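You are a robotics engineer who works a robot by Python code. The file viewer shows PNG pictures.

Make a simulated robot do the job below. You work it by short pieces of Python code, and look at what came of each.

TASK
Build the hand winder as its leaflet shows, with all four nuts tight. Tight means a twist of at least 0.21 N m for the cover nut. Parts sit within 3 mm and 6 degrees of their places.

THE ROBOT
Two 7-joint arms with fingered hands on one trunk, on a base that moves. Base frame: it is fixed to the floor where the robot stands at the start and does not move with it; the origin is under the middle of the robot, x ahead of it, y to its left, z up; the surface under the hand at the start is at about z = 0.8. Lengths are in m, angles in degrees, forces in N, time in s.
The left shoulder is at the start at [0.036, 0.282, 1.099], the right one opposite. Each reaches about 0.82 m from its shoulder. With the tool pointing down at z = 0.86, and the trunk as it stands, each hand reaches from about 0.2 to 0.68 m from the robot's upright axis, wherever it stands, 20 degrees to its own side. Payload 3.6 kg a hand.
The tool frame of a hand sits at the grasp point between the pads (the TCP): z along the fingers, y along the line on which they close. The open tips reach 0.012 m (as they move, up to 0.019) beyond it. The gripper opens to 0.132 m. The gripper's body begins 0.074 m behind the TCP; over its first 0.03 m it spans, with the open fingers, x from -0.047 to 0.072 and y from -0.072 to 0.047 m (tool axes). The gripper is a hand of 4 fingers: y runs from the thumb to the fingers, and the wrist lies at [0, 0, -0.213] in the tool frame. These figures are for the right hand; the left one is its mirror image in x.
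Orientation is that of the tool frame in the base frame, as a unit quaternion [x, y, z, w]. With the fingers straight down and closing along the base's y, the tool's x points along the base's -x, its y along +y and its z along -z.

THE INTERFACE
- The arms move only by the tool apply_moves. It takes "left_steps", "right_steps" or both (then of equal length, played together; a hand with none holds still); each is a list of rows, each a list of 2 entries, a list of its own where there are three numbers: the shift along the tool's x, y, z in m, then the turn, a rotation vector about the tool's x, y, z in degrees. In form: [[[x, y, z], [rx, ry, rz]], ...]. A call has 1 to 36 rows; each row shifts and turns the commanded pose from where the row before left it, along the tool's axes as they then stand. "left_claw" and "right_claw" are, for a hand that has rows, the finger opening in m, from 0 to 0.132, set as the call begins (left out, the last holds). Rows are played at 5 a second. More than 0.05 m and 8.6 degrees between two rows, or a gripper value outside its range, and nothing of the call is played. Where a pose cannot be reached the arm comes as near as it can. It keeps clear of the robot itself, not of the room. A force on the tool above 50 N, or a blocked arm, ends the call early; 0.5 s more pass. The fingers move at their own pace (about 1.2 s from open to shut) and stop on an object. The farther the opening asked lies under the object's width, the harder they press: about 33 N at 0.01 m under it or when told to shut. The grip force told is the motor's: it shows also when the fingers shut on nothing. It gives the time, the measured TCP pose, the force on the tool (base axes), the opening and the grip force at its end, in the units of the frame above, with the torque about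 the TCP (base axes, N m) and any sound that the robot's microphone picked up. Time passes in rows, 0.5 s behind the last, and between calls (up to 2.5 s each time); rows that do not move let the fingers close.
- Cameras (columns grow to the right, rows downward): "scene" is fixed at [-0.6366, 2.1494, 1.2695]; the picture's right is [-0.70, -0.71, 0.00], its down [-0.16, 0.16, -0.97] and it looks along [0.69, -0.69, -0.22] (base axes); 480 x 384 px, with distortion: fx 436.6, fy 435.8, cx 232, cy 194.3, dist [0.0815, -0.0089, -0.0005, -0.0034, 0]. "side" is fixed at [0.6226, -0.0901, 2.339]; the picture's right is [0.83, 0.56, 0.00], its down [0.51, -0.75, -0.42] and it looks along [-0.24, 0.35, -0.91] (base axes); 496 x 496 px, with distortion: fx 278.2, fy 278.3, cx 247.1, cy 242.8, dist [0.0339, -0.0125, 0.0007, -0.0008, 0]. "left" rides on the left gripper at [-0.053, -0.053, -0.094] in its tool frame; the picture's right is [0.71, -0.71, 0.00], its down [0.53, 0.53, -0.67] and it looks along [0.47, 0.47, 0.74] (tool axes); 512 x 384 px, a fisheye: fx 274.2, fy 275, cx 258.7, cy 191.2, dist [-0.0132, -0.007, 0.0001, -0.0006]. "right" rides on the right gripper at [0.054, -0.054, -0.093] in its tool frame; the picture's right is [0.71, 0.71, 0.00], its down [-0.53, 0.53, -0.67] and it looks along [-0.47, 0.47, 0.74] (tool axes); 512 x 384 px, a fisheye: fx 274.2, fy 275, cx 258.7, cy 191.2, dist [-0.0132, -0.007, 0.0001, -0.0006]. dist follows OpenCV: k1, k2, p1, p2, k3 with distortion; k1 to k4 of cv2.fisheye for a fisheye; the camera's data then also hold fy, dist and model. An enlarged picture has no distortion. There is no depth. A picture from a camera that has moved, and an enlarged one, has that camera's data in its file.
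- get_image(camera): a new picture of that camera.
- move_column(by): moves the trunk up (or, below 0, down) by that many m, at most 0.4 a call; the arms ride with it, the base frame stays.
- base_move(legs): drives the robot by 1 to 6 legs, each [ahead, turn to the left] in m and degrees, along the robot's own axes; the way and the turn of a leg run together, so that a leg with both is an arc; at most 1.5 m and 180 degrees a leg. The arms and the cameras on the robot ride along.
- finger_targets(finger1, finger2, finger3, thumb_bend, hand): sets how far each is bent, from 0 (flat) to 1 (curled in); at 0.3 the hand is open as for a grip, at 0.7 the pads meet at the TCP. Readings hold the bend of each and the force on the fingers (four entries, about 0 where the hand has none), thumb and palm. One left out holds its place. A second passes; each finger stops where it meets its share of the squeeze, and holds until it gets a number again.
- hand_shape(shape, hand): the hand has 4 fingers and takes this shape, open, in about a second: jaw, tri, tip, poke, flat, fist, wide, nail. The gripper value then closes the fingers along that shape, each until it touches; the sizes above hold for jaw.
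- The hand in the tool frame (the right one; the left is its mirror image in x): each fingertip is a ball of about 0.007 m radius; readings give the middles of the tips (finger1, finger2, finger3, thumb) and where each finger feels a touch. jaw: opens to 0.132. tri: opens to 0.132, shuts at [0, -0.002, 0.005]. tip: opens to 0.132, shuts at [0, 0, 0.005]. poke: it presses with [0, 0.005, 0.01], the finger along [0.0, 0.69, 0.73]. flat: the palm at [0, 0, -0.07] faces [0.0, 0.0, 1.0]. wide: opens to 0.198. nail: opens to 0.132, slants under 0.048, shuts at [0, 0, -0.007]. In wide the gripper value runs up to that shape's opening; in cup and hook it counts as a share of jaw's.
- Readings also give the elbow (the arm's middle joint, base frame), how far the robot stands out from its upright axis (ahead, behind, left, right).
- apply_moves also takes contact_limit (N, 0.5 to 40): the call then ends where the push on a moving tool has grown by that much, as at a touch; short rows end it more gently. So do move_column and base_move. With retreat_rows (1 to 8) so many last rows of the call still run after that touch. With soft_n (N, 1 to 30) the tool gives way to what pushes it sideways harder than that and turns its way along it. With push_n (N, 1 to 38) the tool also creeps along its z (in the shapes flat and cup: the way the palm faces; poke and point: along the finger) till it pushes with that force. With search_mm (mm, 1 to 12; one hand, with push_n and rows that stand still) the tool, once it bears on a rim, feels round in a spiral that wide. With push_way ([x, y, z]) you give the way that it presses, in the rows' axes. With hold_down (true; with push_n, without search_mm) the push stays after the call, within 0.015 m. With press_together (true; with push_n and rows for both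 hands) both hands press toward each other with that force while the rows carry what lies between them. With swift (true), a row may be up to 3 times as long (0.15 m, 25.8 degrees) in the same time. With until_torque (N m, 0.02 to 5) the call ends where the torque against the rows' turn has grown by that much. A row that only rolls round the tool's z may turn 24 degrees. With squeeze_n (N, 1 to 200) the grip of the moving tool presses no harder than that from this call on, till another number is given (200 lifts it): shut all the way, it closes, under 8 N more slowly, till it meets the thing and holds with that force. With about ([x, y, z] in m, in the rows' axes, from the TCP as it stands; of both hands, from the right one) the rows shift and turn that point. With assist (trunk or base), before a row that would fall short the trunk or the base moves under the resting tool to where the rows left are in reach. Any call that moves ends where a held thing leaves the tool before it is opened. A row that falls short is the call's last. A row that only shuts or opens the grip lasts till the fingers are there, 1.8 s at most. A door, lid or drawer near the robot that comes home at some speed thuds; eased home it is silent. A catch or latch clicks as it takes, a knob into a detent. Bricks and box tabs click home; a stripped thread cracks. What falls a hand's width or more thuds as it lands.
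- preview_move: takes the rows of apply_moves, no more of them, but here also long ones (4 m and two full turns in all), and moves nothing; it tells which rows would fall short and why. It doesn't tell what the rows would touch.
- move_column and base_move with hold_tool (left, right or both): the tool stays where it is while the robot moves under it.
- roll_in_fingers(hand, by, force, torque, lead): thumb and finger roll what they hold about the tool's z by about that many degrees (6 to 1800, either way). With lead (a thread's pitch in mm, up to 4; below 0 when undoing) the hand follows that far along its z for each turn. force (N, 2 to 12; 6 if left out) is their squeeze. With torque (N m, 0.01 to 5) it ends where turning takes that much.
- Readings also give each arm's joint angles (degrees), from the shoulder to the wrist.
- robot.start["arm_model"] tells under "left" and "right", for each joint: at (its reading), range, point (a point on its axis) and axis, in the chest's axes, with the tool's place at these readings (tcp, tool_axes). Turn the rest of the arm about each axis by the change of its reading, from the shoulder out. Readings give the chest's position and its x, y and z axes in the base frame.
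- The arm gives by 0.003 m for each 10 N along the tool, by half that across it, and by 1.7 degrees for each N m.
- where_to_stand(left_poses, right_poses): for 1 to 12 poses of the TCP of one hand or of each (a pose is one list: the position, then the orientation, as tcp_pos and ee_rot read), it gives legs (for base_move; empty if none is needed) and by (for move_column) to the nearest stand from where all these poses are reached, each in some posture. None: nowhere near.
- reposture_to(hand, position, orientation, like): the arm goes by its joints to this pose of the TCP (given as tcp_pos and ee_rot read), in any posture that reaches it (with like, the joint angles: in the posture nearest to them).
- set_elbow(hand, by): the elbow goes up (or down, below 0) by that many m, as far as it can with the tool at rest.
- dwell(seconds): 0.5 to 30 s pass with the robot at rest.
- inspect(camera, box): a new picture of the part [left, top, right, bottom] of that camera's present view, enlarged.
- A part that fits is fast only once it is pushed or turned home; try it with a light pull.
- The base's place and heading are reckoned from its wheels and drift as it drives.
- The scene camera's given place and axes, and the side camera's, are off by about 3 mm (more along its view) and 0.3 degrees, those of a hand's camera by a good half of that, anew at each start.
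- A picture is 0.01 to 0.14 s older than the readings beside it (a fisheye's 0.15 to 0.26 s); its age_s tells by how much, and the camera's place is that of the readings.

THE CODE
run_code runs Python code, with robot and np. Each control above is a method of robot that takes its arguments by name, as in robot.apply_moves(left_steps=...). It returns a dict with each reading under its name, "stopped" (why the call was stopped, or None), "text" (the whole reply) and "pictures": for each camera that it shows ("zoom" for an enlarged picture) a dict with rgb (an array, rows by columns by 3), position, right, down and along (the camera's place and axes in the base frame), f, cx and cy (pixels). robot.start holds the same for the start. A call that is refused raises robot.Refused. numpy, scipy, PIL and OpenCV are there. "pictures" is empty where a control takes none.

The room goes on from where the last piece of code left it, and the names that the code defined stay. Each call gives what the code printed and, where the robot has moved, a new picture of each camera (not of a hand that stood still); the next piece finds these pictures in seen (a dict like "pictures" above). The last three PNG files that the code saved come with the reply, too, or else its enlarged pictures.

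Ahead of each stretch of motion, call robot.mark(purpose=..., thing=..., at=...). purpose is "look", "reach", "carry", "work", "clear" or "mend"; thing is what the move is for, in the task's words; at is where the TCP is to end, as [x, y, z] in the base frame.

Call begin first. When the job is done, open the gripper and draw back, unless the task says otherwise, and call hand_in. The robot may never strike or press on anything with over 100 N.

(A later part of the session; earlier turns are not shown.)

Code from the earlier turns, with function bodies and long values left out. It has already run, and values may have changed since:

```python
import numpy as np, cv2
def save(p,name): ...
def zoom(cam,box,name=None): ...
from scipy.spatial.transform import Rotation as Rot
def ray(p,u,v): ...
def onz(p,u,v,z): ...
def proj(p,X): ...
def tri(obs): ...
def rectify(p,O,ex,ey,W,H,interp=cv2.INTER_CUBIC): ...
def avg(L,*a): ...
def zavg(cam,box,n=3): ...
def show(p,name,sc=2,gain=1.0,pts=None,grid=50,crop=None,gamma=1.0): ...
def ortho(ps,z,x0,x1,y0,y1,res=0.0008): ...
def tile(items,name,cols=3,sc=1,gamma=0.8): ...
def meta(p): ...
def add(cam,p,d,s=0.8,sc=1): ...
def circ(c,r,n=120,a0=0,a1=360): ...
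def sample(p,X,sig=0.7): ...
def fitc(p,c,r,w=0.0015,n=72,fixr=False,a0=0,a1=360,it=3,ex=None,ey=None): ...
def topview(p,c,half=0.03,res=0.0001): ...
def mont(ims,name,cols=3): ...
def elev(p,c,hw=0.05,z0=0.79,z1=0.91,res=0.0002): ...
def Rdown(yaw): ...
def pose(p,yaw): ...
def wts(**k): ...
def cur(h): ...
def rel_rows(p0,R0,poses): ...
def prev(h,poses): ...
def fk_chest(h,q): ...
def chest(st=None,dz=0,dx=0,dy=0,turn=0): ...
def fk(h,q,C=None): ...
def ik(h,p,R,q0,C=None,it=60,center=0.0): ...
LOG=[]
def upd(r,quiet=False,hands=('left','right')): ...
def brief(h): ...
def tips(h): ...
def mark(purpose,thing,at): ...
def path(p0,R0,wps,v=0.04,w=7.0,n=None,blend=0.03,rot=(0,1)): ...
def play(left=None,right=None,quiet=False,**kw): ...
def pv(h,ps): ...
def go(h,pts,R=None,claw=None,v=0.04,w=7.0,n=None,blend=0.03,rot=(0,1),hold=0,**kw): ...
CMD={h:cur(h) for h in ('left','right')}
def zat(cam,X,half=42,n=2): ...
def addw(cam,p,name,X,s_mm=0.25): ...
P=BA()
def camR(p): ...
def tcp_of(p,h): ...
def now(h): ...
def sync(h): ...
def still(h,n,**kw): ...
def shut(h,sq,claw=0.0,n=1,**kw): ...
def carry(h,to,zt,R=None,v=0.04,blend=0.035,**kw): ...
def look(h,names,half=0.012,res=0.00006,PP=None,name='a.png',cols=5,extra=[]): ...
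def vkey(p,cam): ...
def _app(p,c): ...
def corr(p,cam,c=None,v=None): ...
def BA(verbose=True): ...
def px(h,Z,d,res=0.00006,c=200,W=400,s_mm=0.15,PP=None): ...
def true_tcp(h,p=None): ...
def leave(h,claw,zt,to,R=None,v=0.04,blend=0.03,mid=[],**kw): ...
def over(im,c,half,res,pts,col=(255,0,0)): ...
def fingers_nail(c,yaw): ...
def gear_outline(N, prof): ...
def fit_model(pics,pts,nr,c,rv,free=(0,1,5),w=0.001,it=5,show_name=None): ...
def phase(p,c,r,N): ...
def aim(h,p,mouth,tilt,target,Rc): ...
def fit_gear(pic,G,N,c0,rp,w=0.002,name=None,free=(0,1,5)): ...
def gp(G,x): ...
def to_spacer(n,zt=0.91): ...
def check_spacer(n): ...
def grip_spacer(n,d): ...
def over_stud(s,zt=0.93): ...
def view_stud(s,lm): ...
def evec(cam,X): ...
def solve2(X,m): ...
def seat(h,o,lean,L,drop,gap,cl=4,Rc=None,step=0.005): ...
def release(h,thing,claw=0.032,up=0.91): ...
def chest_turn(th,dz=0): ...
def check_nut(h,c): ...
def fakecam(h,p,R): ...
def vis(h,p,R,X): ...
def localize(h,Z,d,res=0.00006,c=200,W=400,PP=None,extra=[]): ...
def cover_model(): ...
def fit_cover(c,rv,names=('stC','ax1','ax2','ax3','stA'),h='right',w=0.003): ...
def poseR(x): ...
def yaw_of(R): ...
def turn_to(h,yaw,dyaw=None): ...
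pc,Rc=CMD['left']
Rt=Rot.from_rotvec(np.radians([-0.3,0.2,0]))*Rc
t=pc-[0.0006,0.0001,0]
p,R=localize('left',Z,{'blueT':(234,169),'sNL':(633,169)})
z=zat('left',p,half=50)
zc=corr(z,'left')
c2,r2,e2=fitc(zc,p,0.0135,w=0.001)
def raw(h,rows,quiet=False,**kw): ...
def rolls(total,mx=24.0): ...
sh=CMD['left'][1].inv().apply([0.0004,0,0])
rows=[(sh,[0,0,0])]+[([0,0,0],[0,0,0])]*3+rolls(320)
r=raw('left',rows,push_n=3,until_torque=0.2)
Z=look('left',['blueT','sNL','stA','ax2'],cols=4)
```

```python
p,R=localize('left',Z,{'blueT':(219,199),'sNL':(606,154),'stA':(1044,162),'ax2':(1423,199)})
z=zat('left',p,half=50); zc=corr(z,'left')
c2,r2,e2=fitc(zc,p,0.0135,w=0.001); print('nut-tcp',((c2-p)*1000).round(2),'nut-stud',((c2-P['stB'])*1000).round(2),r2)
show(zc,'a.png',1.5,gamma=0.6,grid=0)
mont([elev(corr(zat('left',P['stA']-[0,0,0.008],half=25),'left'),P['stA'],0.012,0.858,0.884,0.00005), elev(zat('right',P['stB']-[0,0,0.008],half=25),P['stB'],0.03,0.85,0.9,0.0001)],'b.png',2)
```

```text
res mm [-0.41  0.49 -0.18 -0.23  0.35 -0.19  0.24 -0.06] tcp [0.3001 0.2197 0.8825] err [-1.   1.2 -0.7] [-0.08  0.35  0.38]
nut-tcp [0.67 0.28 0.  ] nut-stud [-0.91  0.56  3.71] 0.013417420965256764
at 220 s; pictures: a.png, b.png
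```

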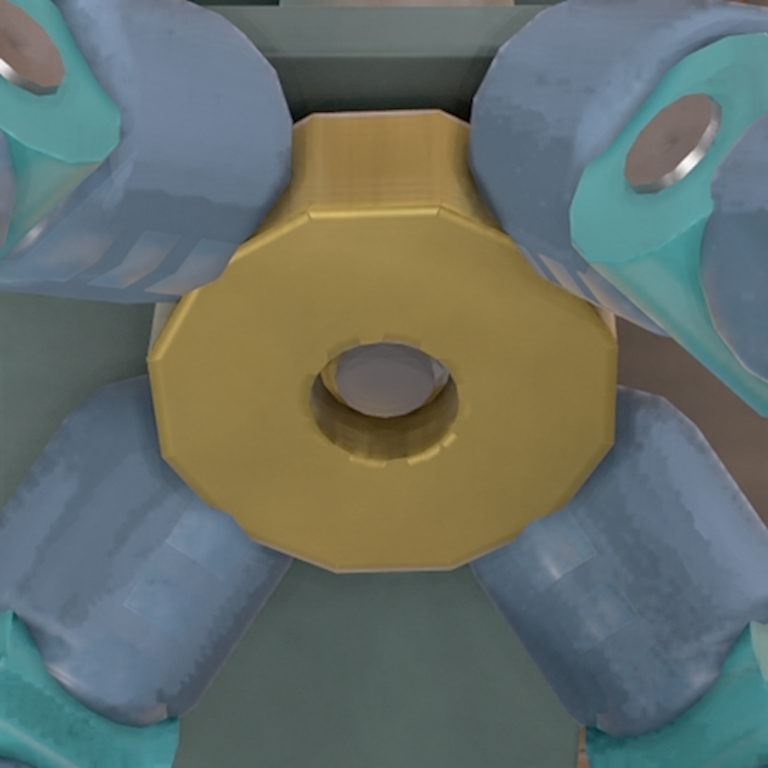

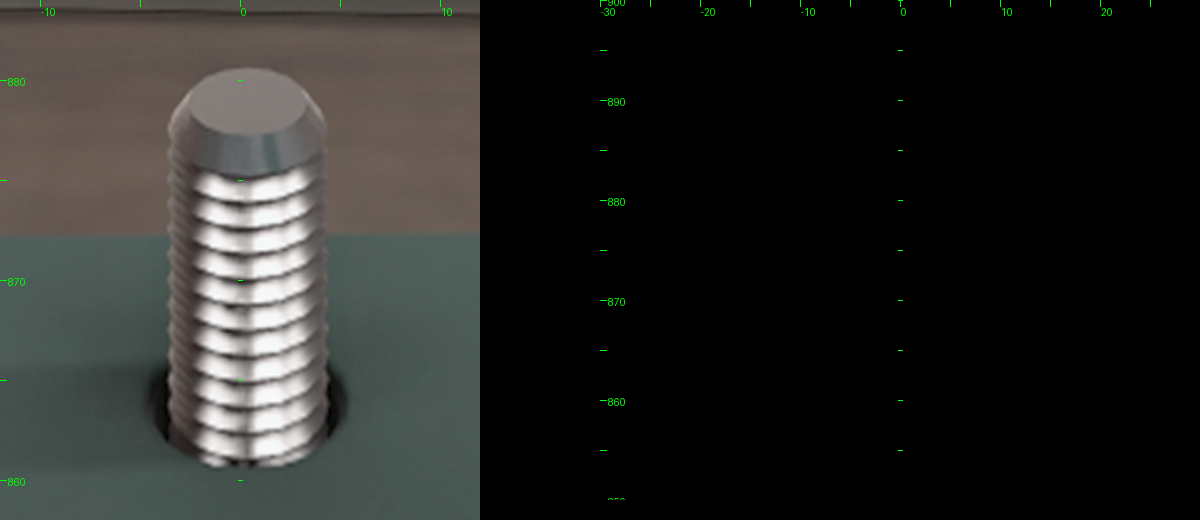

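```python
tips('left')
Z0=([0,0,0],[0,0,0])
def back(h,ang,shift=(0,0,0),claw=0.038,quiet=True):
    sh=CMD[h][1].inv().apply(shift)
    return raw(h,[Z0 if not any(shift) else (sh,[0,0,0])]+rolls(-ang),quiet=quiet,**{h+'_claw':claw})
def stroke(h,ang,sq=10,tq=0.15,push=3,n0=2):
    r=raw(h,[Z0]*n0+rolls(ang),squeeze_n=sq,until_torque=tq,push_n=push,**{h+'_claw':0.0}); tips(h); return r
def nut_depth(h,name='a.png'):
    p,R=now(h); z=corr(zat(h,p,half=36),h); show(z,name,1.2,gamma=0.6,grid=0); return z
back('left',300,shift=(0,0,0.0012),quiet=False)
z=nut_depth('left','a.png')
```

```text
tips [[-16.9, 0.5, 5.1], [0.0, 16.9, 5.3], [18.2, 0.0, 3.3], [0.2, -17.1, 5.2]]
t 223.7 stopped None ["left joints allow a turn about the tool's z of: [310.0, -40.0]"]
  left [0.3023 0.2174 0.884 ] err [ 1.2 -1.1 -0.4] [ 0.17 -0.07  0.  ] F [-0.5, 0.1, 0.8] M [0.01, 0.01, 0.0] w 0.0371 grip 0.0 [0.0, 0.0, 0.1, 0.1, 0.0, 0.1] q [  62   30  -68  106 -112   94  139]
at 224 s; pictures: scene, left, side, a.png
```

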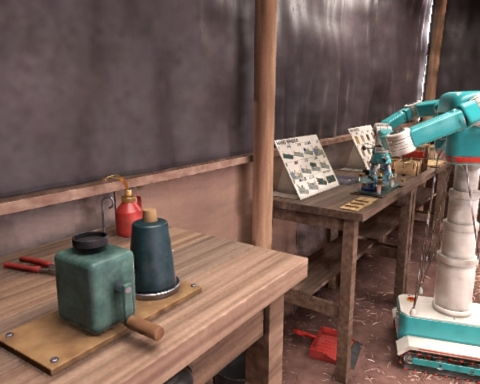

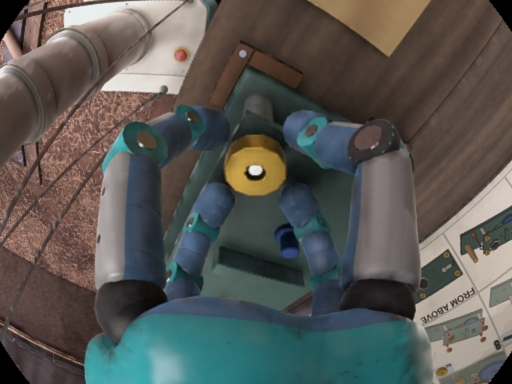

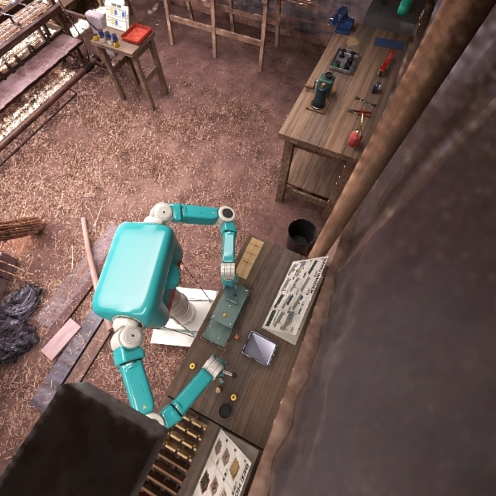

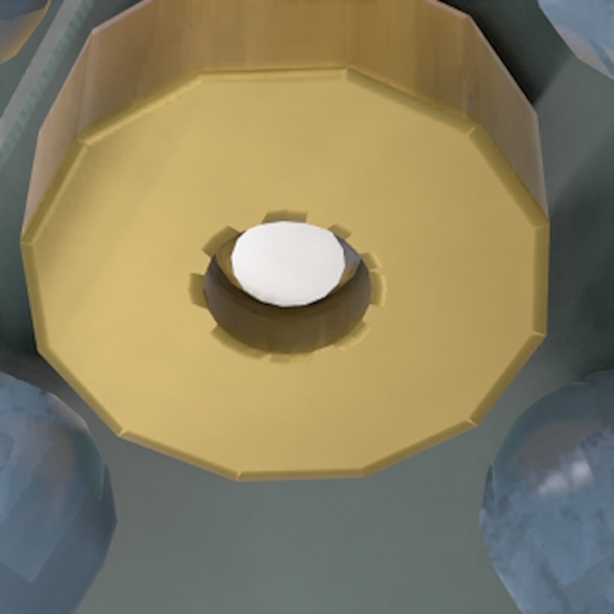

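```python
def nutz(h,st,g=0.002,img=None):
    """nut top over the stud tip (mm), stud position against the TCP"""
    p,R=now(h); z=corr(zat(h,p-[0,0,0.002],half=40),h)
    c0=np.r_[p[:2],P[st][2]+g]
    cn,rn,en=fitc(z,c0,0.0135,w=0.003,it=5)
    d=cn-z['position']; d/=-d[2]
    best=None
    for gg in np.arange(-0.003,0.0051,0.0005):
        c=cn+d*0  # nut centre on the ray, at height tip+gg
        cN=cn+d*(cn[2]-(P[st][2]+gg)); cS=np.r_[cN[:2],P[st][2]]
        t=np.radians(np.arange(0,360,6)); D=np.stack([np.cos(t),np.sin(t),0*t],-1)
        a=sample(z,cS+D*0.0026); b=sample(z,cS+D*0.0033); s=np.mean(np.minimum(np.linalg.norm(a-b,axis=-1),30))
        if best is None or s>best[0]: best=(s,gg,cS)
    cS,rS,eS=fitc(z,best[2],0.00295,w=0.0005,fixr=True)
    hh=d[:2]/np.linalg.norm(d[:2]); k=(cS[:2]-cn[:2])@hh/np.linalg.norm(d[:2]); zn=cn[2]-k
    rn2=rn*(z['position'][2]-zn)/(z['position'][2]-cn[2])
    print('nut top - stud tip %.2f mm'%((zn-P[st][2])*1e3),'stud-tcp',((cS-p)*1e3).round(2),'r',round(rn2*1e3,2),'fit',round(eS*1e3,3))
    show(z,img or 'a.png',1.2,gamma=0.6,grid=0,pts=[circ(cS,0.00295,40),circ(cn,rn,60)])
    return zn-P[st][2],cS-p
g,o=nutz('left','stB',0.003)
```

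```text
nut top - stud tip 2.10 mm stud-tcp [-0.16 -1.24 -4.76] r 13.4 fit 0.03
at 224 s; pictures: a.png
```

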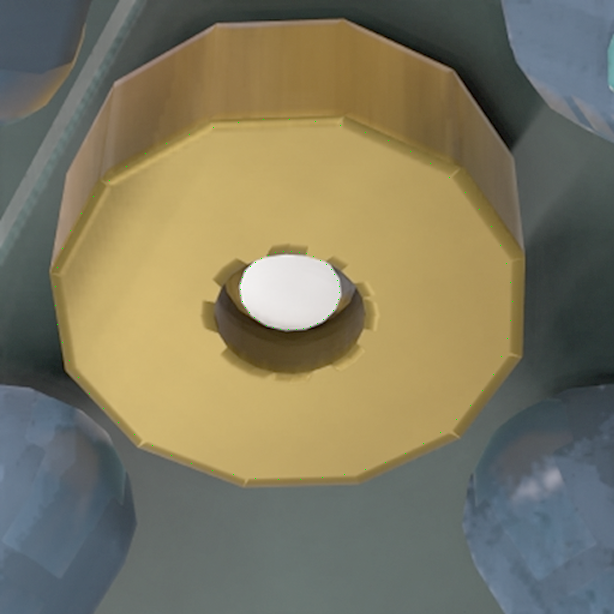

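```python
def stroke(h,ang,sq=10,tq=0.15,push=3,shift=(0,0,0),mx=24):
    sh=CMD[h][1].inv().apply(shift)
    r=raw(h,[(sh,[0,0,0]),Z0]+rolls(ang,mx),squeeze_n=sq,until_torque=tq,push_n=push,**{h+'_claw':0.0}); tips(h); return r
r=stroke('left',300,shift=(-0.0003,-0.001,0))
g,o=nutz('left','stB',0.001)
```

```text
t 227.6 stopped None ['left_touch: [[-0.0125, -0.0006, 0.0057], [-0.0012, 0.0126, 0.0053], [0.0124, 0.0012, 0.0049], [0.0006, -0.0143, 0.005]]', "left joints allow a turn about the tool's z of: [10.0, -340.0]"]
  left [0.3021 0.219  0.8798] err [0. 0. 0.] [ 0.4  -0.11  0.08] F [-0.9, 3.8, 2.8] M [0.02, -0.06, 0.03] w 0.0222 grip 10.1 [9.0, 8.9, 9.7, 0.1, 11.7, 0.1] q [  82   34  -91  106  -99   72 -155]
  tips [[-16.4, -0.1, 5.5], [0.3, 17.0, 4.8], [17.0, 0.2, 4.5], [0.0, -18.4, 5.1]]
nut top - stud tip 1.40 mm stud-tcp [ 0.52 -0.21 -0.82] r 13.57 fit 0.017
at 228 s; pictures: scene, left, side, a.png
```

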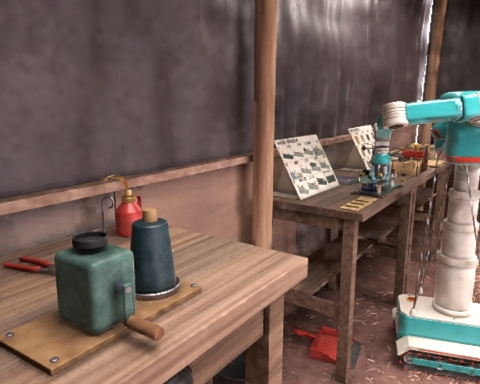

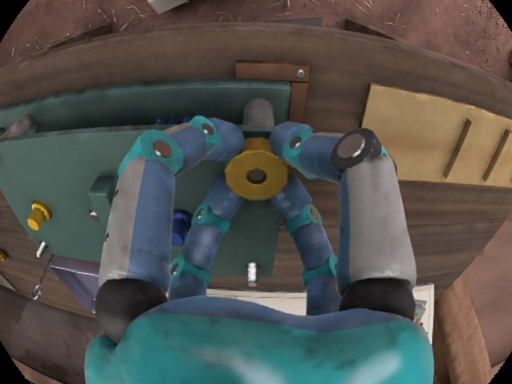

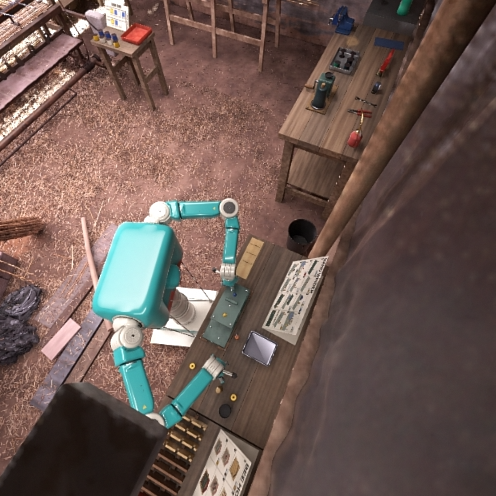

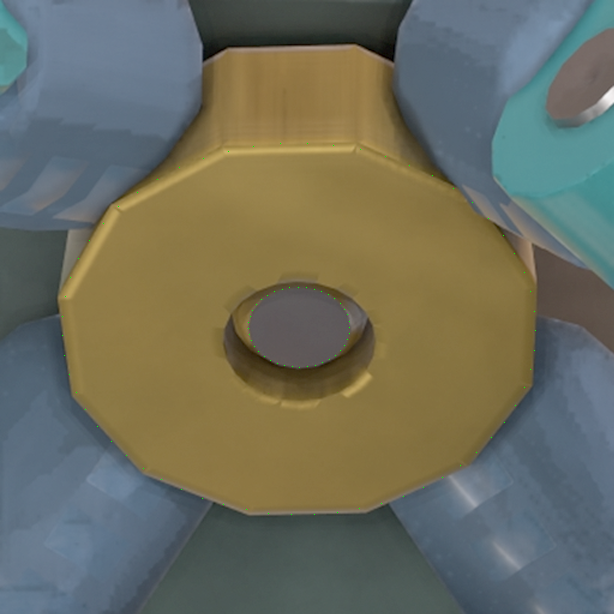

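```python
def stroke(h,ang,sq=10,tq=0.15,shift=(0,0,0),mx=24,**kw):
    sh=CMD[h][1].inv().apply(shift)
    r=raw(h,[(sh,[0,0,0]),Z0]+rolls(ang,mx),squeeze_n=sq,until_torque=tq,**{h+'_claw':0.0},**kw); tips(h); return r
back('left',300)
r=stroke('left',300,shift=(0,0.0005,0.002))
g,o=nutz('left','stB',0.0004,'b.png')
if not r['stopped'] and g>-0.0002:
    back('left',300)
    r=stroke('left',300,shift=(0,0,-0.001))
    g,o=nutz('left','stB',-0.0005)
```

```text
t 236.7 stopped None ['left_touch: [[-0.0139, 0.0, 0.0048], [0.0001, 0.0132, 0.0054], [0.0127, 0.0001, 0.0047], [0.0, -0.0123, 0.0044]]', "left joints allow a turn about the tool's z of: [10.0, -340.0]"]
  left [0.3015 0.2182 0.8794] err [-0.6 -1.3 -2.4] [ 0.35 -0.01 -0.28] F [-0.7, 3.0, -0.2] M [0.02, -0.02, 0.05] w 0.0225 grip 9.9 [8.0, 7.9, 8.8, 0.0, 10.2, 0.0] q [  82   34  -91  106  -99   72 -155]
  tips [[-17.1, 0.5, 4.3], [0.6, 17.0, 4.5], [16.4, -0.5, 4.6], [-0.2, -17.1, 4.7]]
nut top - stud tip 0.45 mm stud-tcp [ 1.22 -0.07 -1.07] r 13.65 fit 0.017
t 244.7 stopped stopped in row 16 (left hand): the torque grew by the amount asked; the commanded pose is now the measured one ['left_touch: [[-0.0131, -0.0003, 0.0038], [-0.0013, 0.0132, 0.005], [0.013, 0.0013, 0.0045], [0.0005, -0.0144, 0.0047]]', "left joints allow a turn about the tool's z of: [40.0, -320.0]", 'stopped in row 16 (left hand): the torque grew by the amount asked; the commanded pose is now the measured one']
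  left [0.3019 0.2182 0.8795] err [0. 0. 0.] [ 0.28  0.09 -0.  ] F [0.8, -0.4, 0.1] M [0.0, 0.0, -0.07] w 0.0232 grip 10.1 [7.3, 8.7, 7.9, 0.0, 8.7, 0.0] q [  81   34  -90  106 -100   73 -133]
  tips [[-16.9, -0.1, 3.7], [0.6, 17.3, 5.5], [18.1, -0.6, 4.7], [-0.5, -18.2, 5.6]]
nut top - stud tip -0.50 mm stud-tcp [0.64 0.57 0.54] r 13.65 fit 0.009
at 245 s; pictures: scene, left, side, b.png, a.png
```

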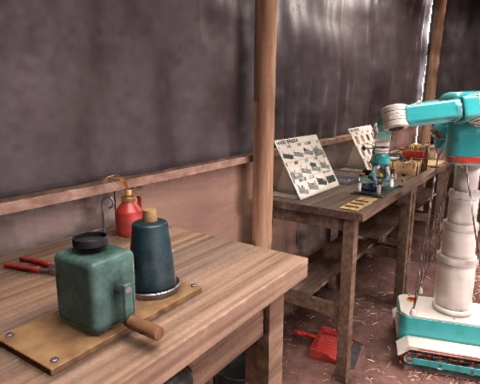

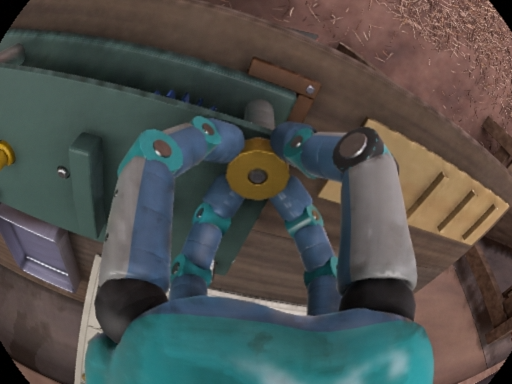

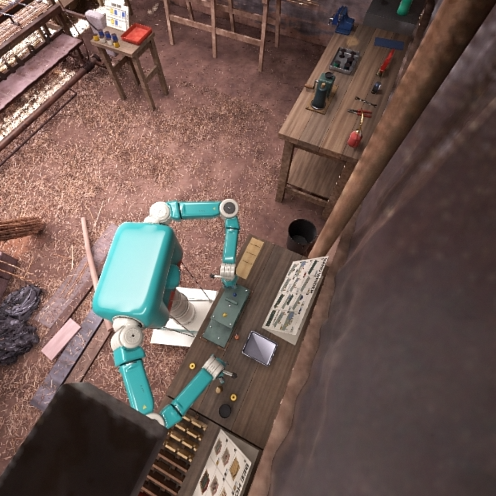

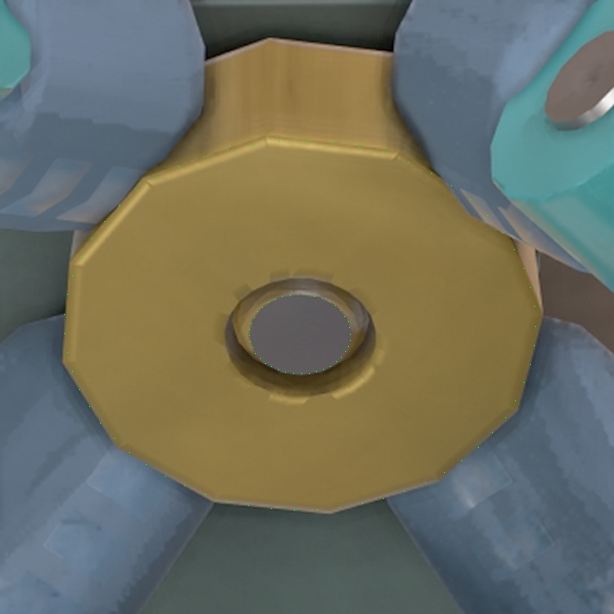

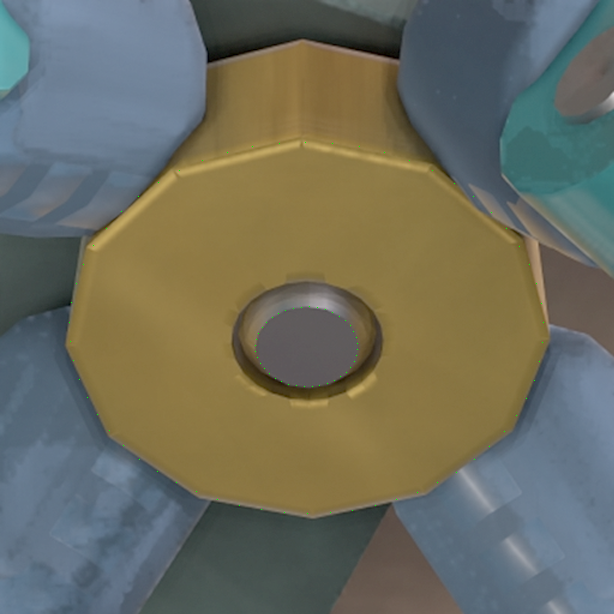

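```python
y0=yaw_of(cur('left')[1])
r=raw('left',[Z0]+[([0,0,0],[0,0,2.5])]*5+[Z0]*2,squeeze_n=22,until_torque=0.36,left_claw=0.0); tips('left')
print(y0-yaw_of(cur('left')[1]), r['left_moment'], [l for l in r['text'].split('\n') if 'sound' in l or 'heard' in l])
g,o=nutz('left','stB',-0.0005)
```

```text
t 247.1 stopped None ['left_mean force: [0.96, -0.51, -0.22]', 'left_touch: [[-0.0128, -0.0008, 0.0041], [-0.0009, 0.0132, 0.0048], [0.0141, 0.0014, 0.0036], [0.0006, -0.0142, 0.0054]]', 'right_mean force: [0.57, 0.06, -0.06]', "left joints allow a turn about the tool's z of: [20.0, -330.0]"]
  left [0.3018 0.2183 0.8791] err [-0.1  0.1 -0.4] [0.25 0.23 0.7 ] F [0.4, -0.5, -0.8] M [0.01, 0.03, 0.33] w 0.0231 grip 21.9 [19.0, 21.1, 19.7, 0.1, 21.4, 0.0] q [  81   34  -90  106  -99   72 -145]
  tips [[-16.9, -0.1, 3.7], [0.4, 16.0, 5.3], [17.3, 0.7, 3.5], [-0.6, -16.4, 4.7]]
11.798532203414211 [0.01, 0.03, 0.33] []
nut top - stud tip -0.35 mm stud-tcp [1.22 0.43 0.38] r 13.61 fit 0.02
at 247 s; pictures: scene, left, side, a.png
```

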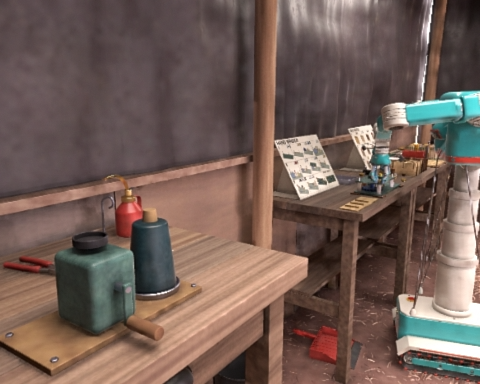

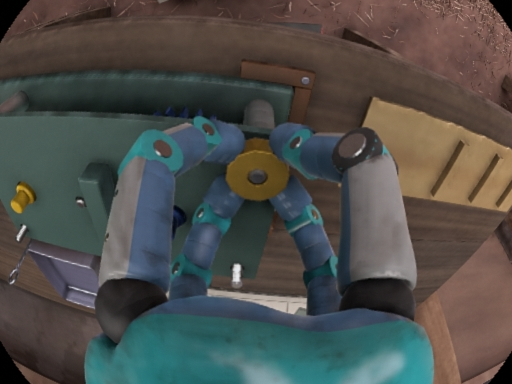

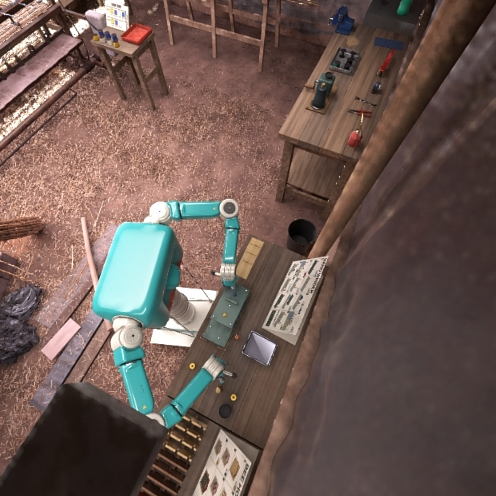

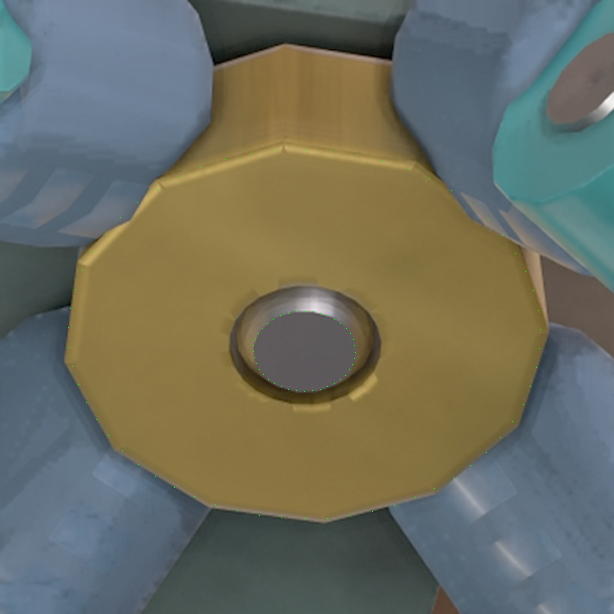

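```python
pr,Rr=now('right'); z=corr(zat('right',P['nut2'],half=32),'right')
cn,rn,en=fitc(z,P['nut2'],0.0135,w=0.003,it=5); print('nut2',cn,rn,en,'tcp',pr,CMD['right'][0], yaw_of(Rr))
mont([topview(z,cn,0.02,0.00007)],'a.png',1)
```

```text
nut2 [ 0.4985 -0.155   0.8131] 0.013031180738564586 9.740103300223785e-05 tcp [ 0.4972 -0.1539  0.8735] [ 0.4983 -0.154   0.875 ] 149.64778947046545
at 247 s; pictures: a.png
```

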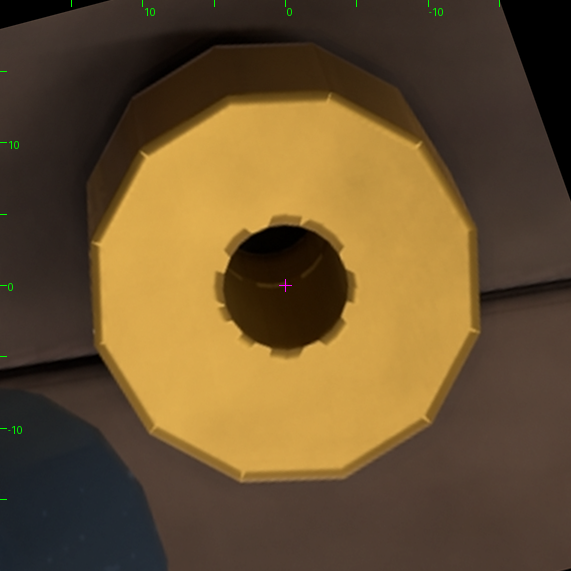

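```python
X=np.array([P['stA'],P['stA']+[0,0,0.03],P['blueT'],P['blueT']+[0,0,0.03],P['stB']])
for pos in ([0.335,0.43,0.93],[0.31,0.42,0.92],[0.31,0.42,0.95]):
    print(pos,[(y,vis('left',pos,Rdown(y),X).round().astype(int).tolist()) for y in range(-120,200,15) if vis('left',pos,Rdown(y),X).min()>0])
print(yaw_of(CMD['left'][1]))
```

```text
[0.335, 0.43, 0.93] [(75, [32, 16, 42, 31, 3])]
[0.31, 0.42, 0.92] []
[0.31, 0.42, 0.95] [(75, [29, 11, 37, 24, 11])]
-117.61405984328958
at 247 s; pictures: none, as the robot has not moved
```

```python
X=np.array([P['stA'],P['stA']+[0,0,0.02],P['blueT'],P['blueT']+[0,0,0.02]])
for pos in ([0.335,0.43,0.93],[0.31,0.42,0.95],[0.335,0.43,0.98]):
    print(pos,[(y,vis('left',pos,Rdown(y),X).round().astype(int).tolist()) for y in range(-120,200,10) if vis('left',pos,Rdown(y),X).min()>0])
```

```text
[0.335, 0.43, 0.93] [(70, [22, 10, 29, 20]), (80, [43, 33, 41, 47]), (90, [31, 38, 10, 15])]
[0.31, 0.42, 0.95] [(70, [22, 9, 26, 16]), (80, [38, 27, 49, 41]), (90, [47, 48, 22, 26])]
[0.335, 0.43, 0.98] [(50, [30, 17, 13, 2]), (60, [37, 25, 29, 19]), (70, [49, 39, 49, 41]), (80, [48, 53, 27, 31]), (140, [5, 5, 25, 12]), (150, [32, 31, 16, 14])]
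at 247 s; pictures: none, as the robot has not moved
```

```python
tR=np.array([0.4992,-0.1552,0.8155])
mark('reach','cover nut',tR)
N=8
psR=path(*CMD['right'],([[tR[0],tR[1],0.85],tR],Rdown(151)),n=N,blend=0.02)
pl,Rl=CMD['left']
psL=[CMD['left']]+path(pl,Rl,([[pl[0],pl[1],0.93],[0.31,0.27,0.945]],Rot.from_euler('z',20,degrees=True)*Rl),n=N-1,blend=0.02,rot=(0.3,1))
r=play(left=psL,right=psR,left_claw=0.04,right_claw=0.04)
pr,Rr=now('right'); z=corr(zat('right',P['nut2'],half=45),'right')
cn,rn,en=fitc(z,np.r_[pr[:2],0.8127],0.0135,w=0.003,it=5); print('nut-tcp',(cn-pr)*1000,rn,en)
```

```text
t 249.0 stopped None ["left joints allow a turn about the tool's z of: [30.0, -300.0]", "right joints allow a turn about the tool's z of: [360.0, -10.0]"]
  left [0.31   0.2697 0.9463] err [ 0.  -0.3  1.3] [0.19 0.2  0.07] F [0.6, -0.2, -0.4] M [-0.01, 0.0, 0.0] w 0.0405 grip 0.1 [0.1, 0.1, 0.1, 0.1, 0.0, 0.0] q [  85   44  -85  108  -91   76 -134]
  right [ 0.4988 -0.1552  0.8131] err [-0.4  0.  -2.4] [-0.11  0.03 -0.18] F [0.6, 0.8, -0.6] M [0.03, -0.04, -0.01] w 0.04 grip 0.0 [0.1, 0.0, 0.1, 0.0, 0.0, 0.1] q [  48   71  -74  113   70  -67 -158]
nut-tcp [ 0.8824 -0.0929 -0.3961] 0.013368420460462183 0.00013933817473396626
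at 249 s; pictures: scene, right, left, side, 1284_zoom.png, 1285_zoom.png
```

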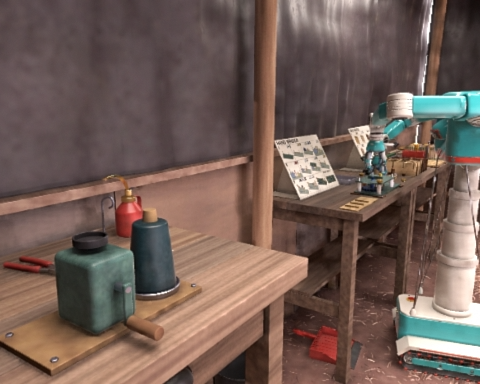

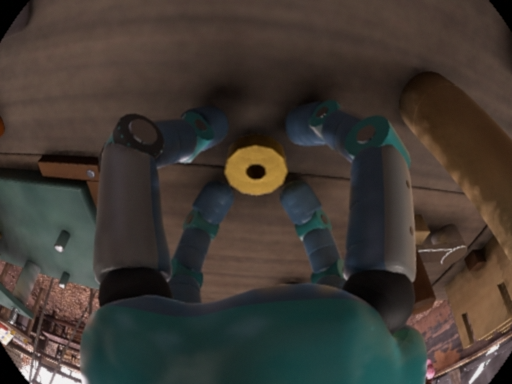

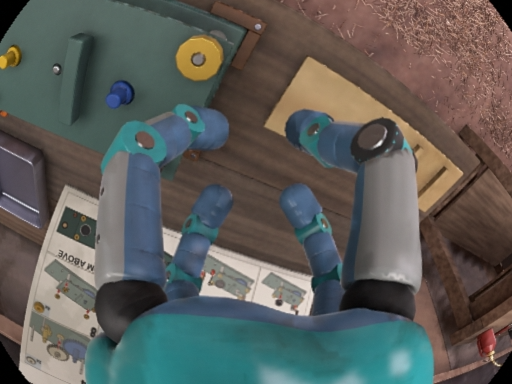

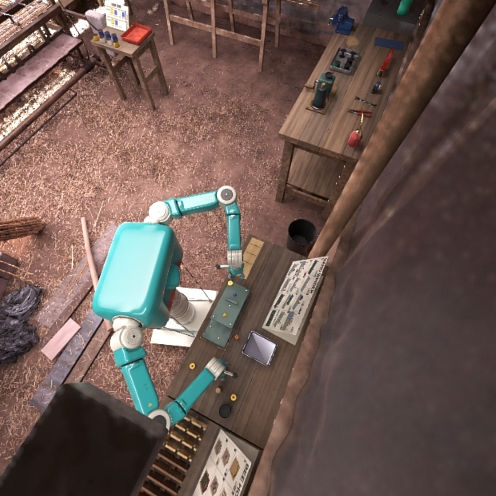

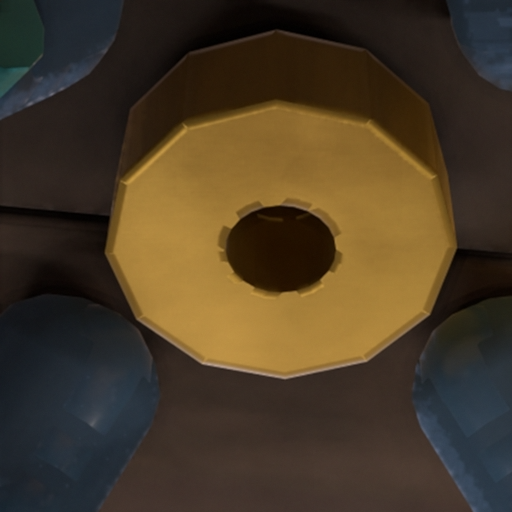

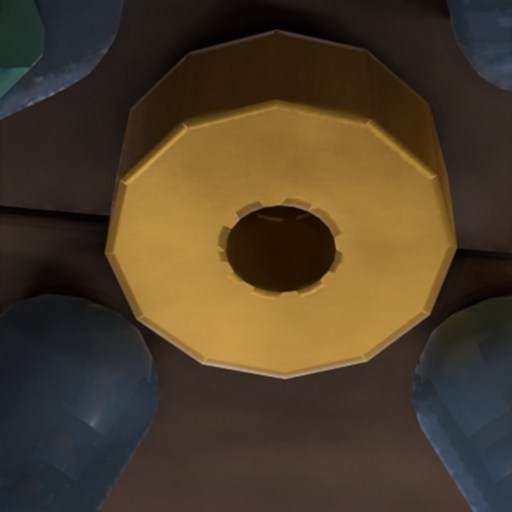

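```python
r=shut('right',10,n=2)
d2,e,zc,cc=check_nut('right',now('right')[0])
zl=zat('left',P['stB']-[0,0,0.01],half=35); show(zl,'b.png',1.3,gamma=0.6,grid=0)
```

```text
t 250.6 stopped None ['left_mean force: [-0.27, 0.0, 0.36]', 'right_mean force: [0.07, -0.09, 0.21]', 'right_touch: [[0.0132, 0.0003, 0.0052], [0.0006, 0.0138, 0.0053], [-0.0131, -0.0004, 0.0044], [-0.0002, -0.0117, 0.0055]]', "right joints allow a turn about the tool's z of: [360.0, -10.0]"]
  right [ 0.4986 -0.1551  0.8129] err [-0.6  0.1 -2.6] [-0.08  0.14 -0.18] F [-0.1, 0.2, -0.3] M [0.0, 0.02, -0.05] w 0.0216 grip 10.1 [8.9, 8.1, 8.9, 0.0, 8.6, 0.1] q [  48   71  -74  113   70  -67 -158]
  tips [[17.6, -0.7, 5.4], [-0.6, 17.9, 4.8], [-16.8, -0.6, 5.1], [0.0, -17.2, 5.4]]
tcp err [-1.3 -0.5 -2.6] [-0.01  0.16 -0.22] nut-tcp [ 0.07 -1.11  0.  ] [ 0.04 -1.12  0.  ] 0.004339025772422652 0.013598882577767183 1.1467850987574598e-05 8.922971642746258e-05
at 251 s; pictures: scene, right, side, a.png, b.png
```

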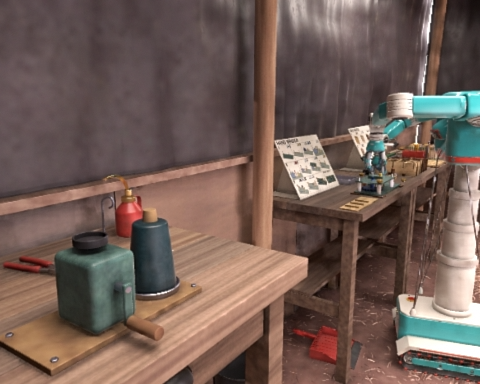

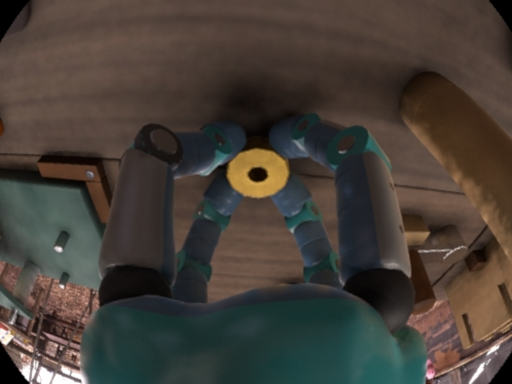

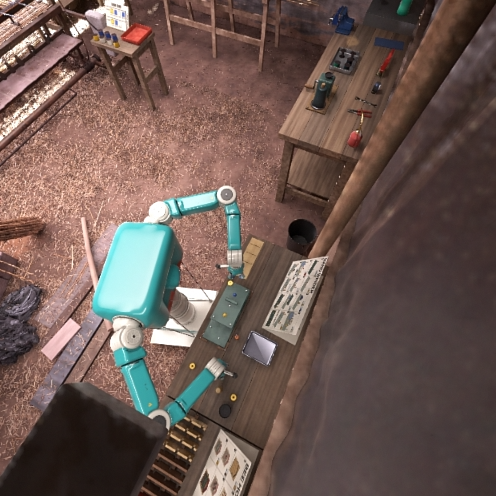

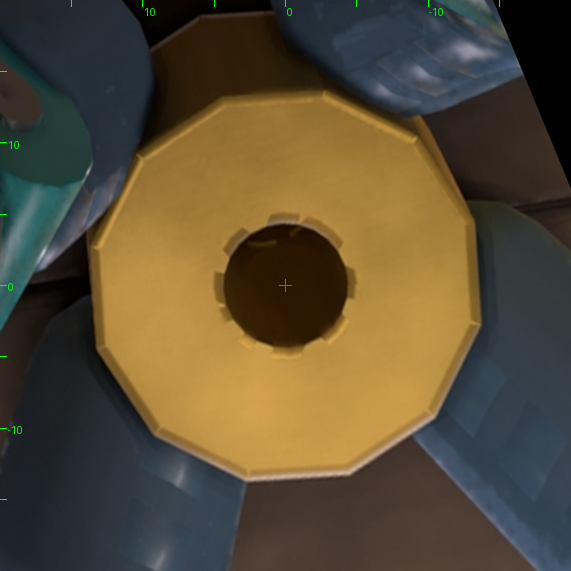

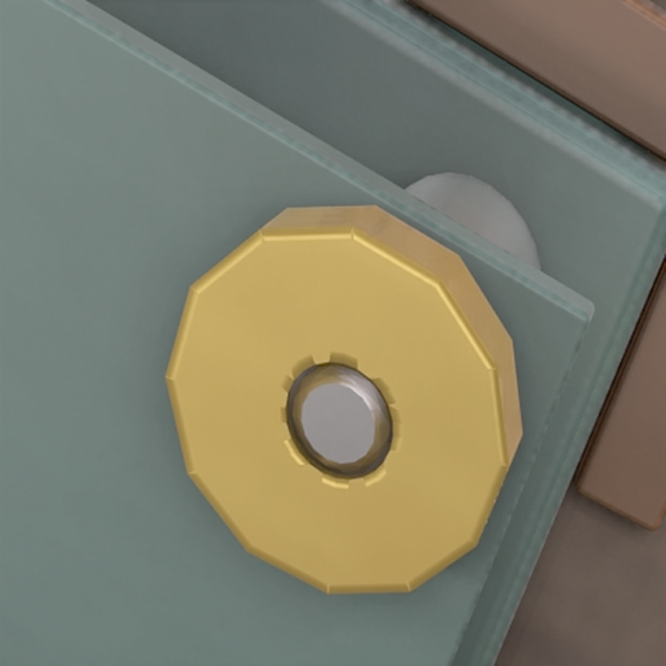

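```python
pl=now('left')[0]
zs=corr(zat('scene',pl+[0,0,0.03],half=22,n=4),'scene')
G=np.r_[P['guide'][:2],0.86]
zg=corr(zat('scene',G,half=18,n=4),'scene')
mont([elev(zs,pl,0.09,pl[2]-0.02,pl[2]+0.12,0.0003),elev(zg,G,0.05,0.79,0.93,0.0003)],'a.png',2)
zd=corr(zat('side',np.r_[P['guide'][:2],0.88],half=14,n=4),'side'); show(zd,'b.png',1.5,gamma=0.7,grid=0,pts=[P['guide'],np.r_[P['guide'][:2],0.905],P['stC']])
print(pl, yaw_of(now('left')[1]), zs['position'])
```

```text
[0.3099 0.2708 0.9437] -97.79266964826455 [-0.6407  2.1542  1.2716]
at 251 s; pictures: a.png, b.png
```

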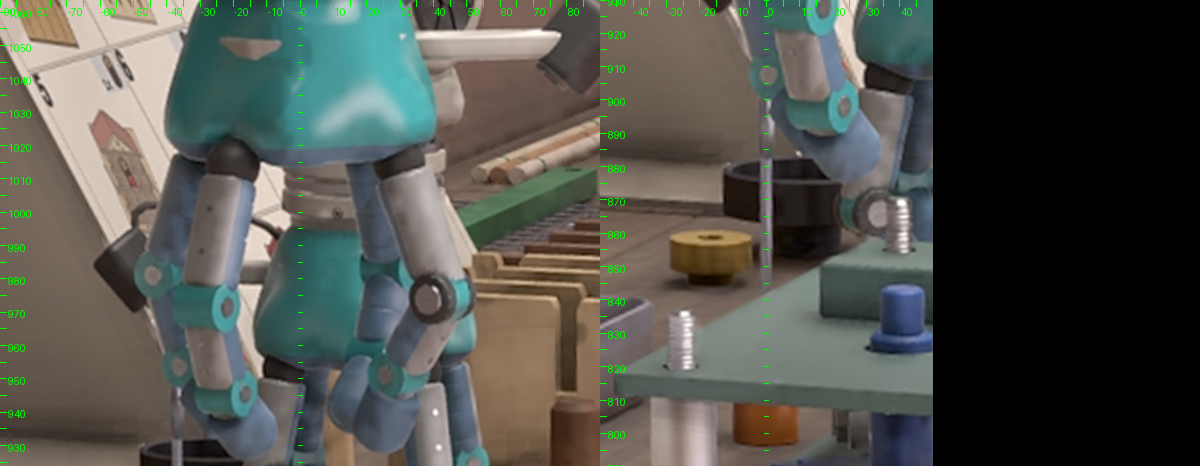

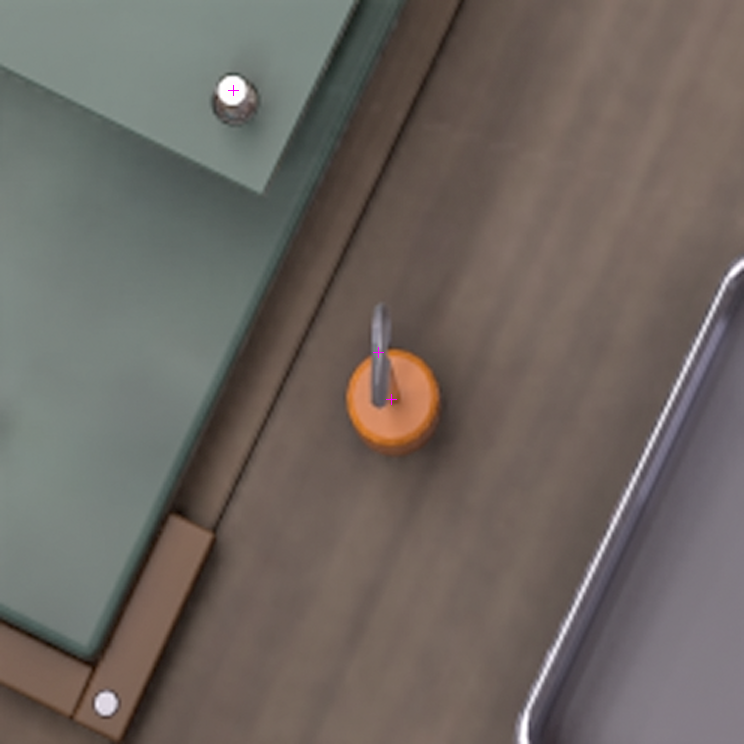

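```python
res=[]
for x in np.arange(0.24,0.42,0.02):
  for y in (0.40,0.42,0.44):
    if np.hypot(x-0.396,y-0.235)<0.2: continue
    for z in (0.95,0.98,1.01,1.04):
      for yw in range(-140,80,10):
        v=vis('left',[x,y,z],Rdown(yw),X).min()
        if v>12: res.append((abs(yw+98),round(x,2),y,z,yw,int(v)))
res.sort(); print(res[:25])
names=['stD','brassT','ax2','blueT','pPeg','pGuide','sNR','sFR','stA','guide']
for yw in (151,165,175):
    print(yw,dict(zip(names,vis('right',np.r_[P['stC'][:2],0.906],Rdown(yw),np.array([P[n] for n in names])).round().astype(int).tolist())))
```

```text
[(2, np.float64(0.24), 0.4, 1.01, -100, 18), (2, np.float64(0.24), 0.4, 1.04, -100, 34), (2, np.float64(0.24), 0.42, 1.04, -100, 22), (2, np.float64(0.26), 0.4, 1.01, -100, 19), (2, np.float64(0.26), 0.4, 1.04, -100, 29), (2, np.float64(0.26), 0.42, 1.04, -100, 17), (2, np.float64(0.28), 0.4, 1.01, -100, 14), (2, np.float64(0.28), 0.4, 1.04, -100, 24), (8, np.float64(0.24), 0.4, 1.04, -90, 13), (12, np.float64(0.24), 0.4, 0.98, -110, 13), (12, np.float64(0.24), 0.4, 1.01, -110, 29), (12, np.float64(0.24), 0.4, 1.04, -110, 33), (12, np.float64(0.24), 0.42, 1.01, -110, 17), (12, np.float64(0.24), 0.42, 1.04, -110, 32), (12, np.float64(0.24), 0.44, 1.04, -110, 21), (12, np.float64(0.26), 0.4, 1.01, -110, 28), (12, np.float64(0.26), 0.4, 1.04, -110, 39), (12, np.float64(0.26), 0.42, 1.01, -110, 16), (12, np.float64(0.26), 0.42, 1.04, -110, 32), (12, np.float64(0.26), 0.44, 1.04, -110, 21), (12, np.float64(0.28), 0.4, 1.01, -110, 28), (12, np.float64(0.28), 0.4, 1.04, -110, 44), (12, np.float64(0.28), 0.42, 1.01, -110, 16), (12, np.float64(0.28), 0.42, 1.04, -110, 32), (12, np.float64(0.28), 0.44, 1.04, -110, 21)]
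151 {'stD': 28, 'brassT': 0, 'ax2': 0, 'blueT': 50, 'pPeg': 0, 'pGuide': 0, 'sNR': 0, 'sFR': 49, 'stA': 0, 'guide': 36}
165 {'stD': 0, 'brassT': 0, 'ax2': 3, 'blueT': 28, 'pPeg': 0, 'pGuide': 10, 'sNR': 0, 'sFR': 24, 'stA': 0, 'guide': 54}
175 {'stD': 0, 'brassT': 0, 'ax2': 23, 'blueT': 17, 'pPeg': 0, 'pGuide': 13, 'sNR': 0, 'sFR': 4, 'stA': 0, 'guide': 54}
at 251 s; pictures: none, as the robot has not moved
```

```python
N=12
pr,Rr=CMD['right']; tC=np.r_[P['stC'][:2],0.907]
mark('carry','cover nut',tC)
psR=path(pr,Rr,([[pr[0],pr[1],0.925],[tC[0],tC[1],0.925],tC],Rdown(170)),n=N,blend=0.035,rot=(0.25,0.95))
psL=path(*CMD['left'],([[0.28,0.405,1.01]],Rdown(-105)),n=N-3); psL+= [psL[-1]]*3
r=play(left=psL,right=psR)
P['hC']=np.r_[P['stC'][:2],0.8645]
Z=look('right',['blueT','guide','ax2','pGuide','sFR','hC'],cols=3)
```

```text
t 253.4 stopped None ['right_touch: [[0.0131, -0.0002, 0.0048], [0.0004, 0.0133, 0.0044], [-0.0131, -0.0003, 0.005], [-0.0001, -0.0131, 0.0051]]', "left joints allow a turn about the tool's z of: [10.0, -340.0]", "right joints allow a turn about the tool's z of: [330.0, -20.0]"]
  left [0.2805 0.4042 1.0118] err [ 0.5 -0.8  1.8] [ 0.14 -0.18  0.21] F [-0.4, -0.5, -0.2] M [-0.01, 0.0, 0.01] w 0.0405 grip 0.2 [0.0, 0.0, 0.0, 0.0, 0.0, 0.0] q [  87   66  -82  109  -82   81 -163]
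  right [0.4271 0.0445 0.9039] err [ 0.4 -0.1 -3.1] [ 0.24  0.09 -0.21] F [0.5, 0.3, -0.2] M [0.01, -0.02, 0.01] w 0.0216 grip 10.0 [8.8, 8.0, 8.9, 0.0, 8.5, 0.0] q [  70   44  -74  110   77  -85 -152]
at 253 s; pictures: scene, right, left, side, a.png
```

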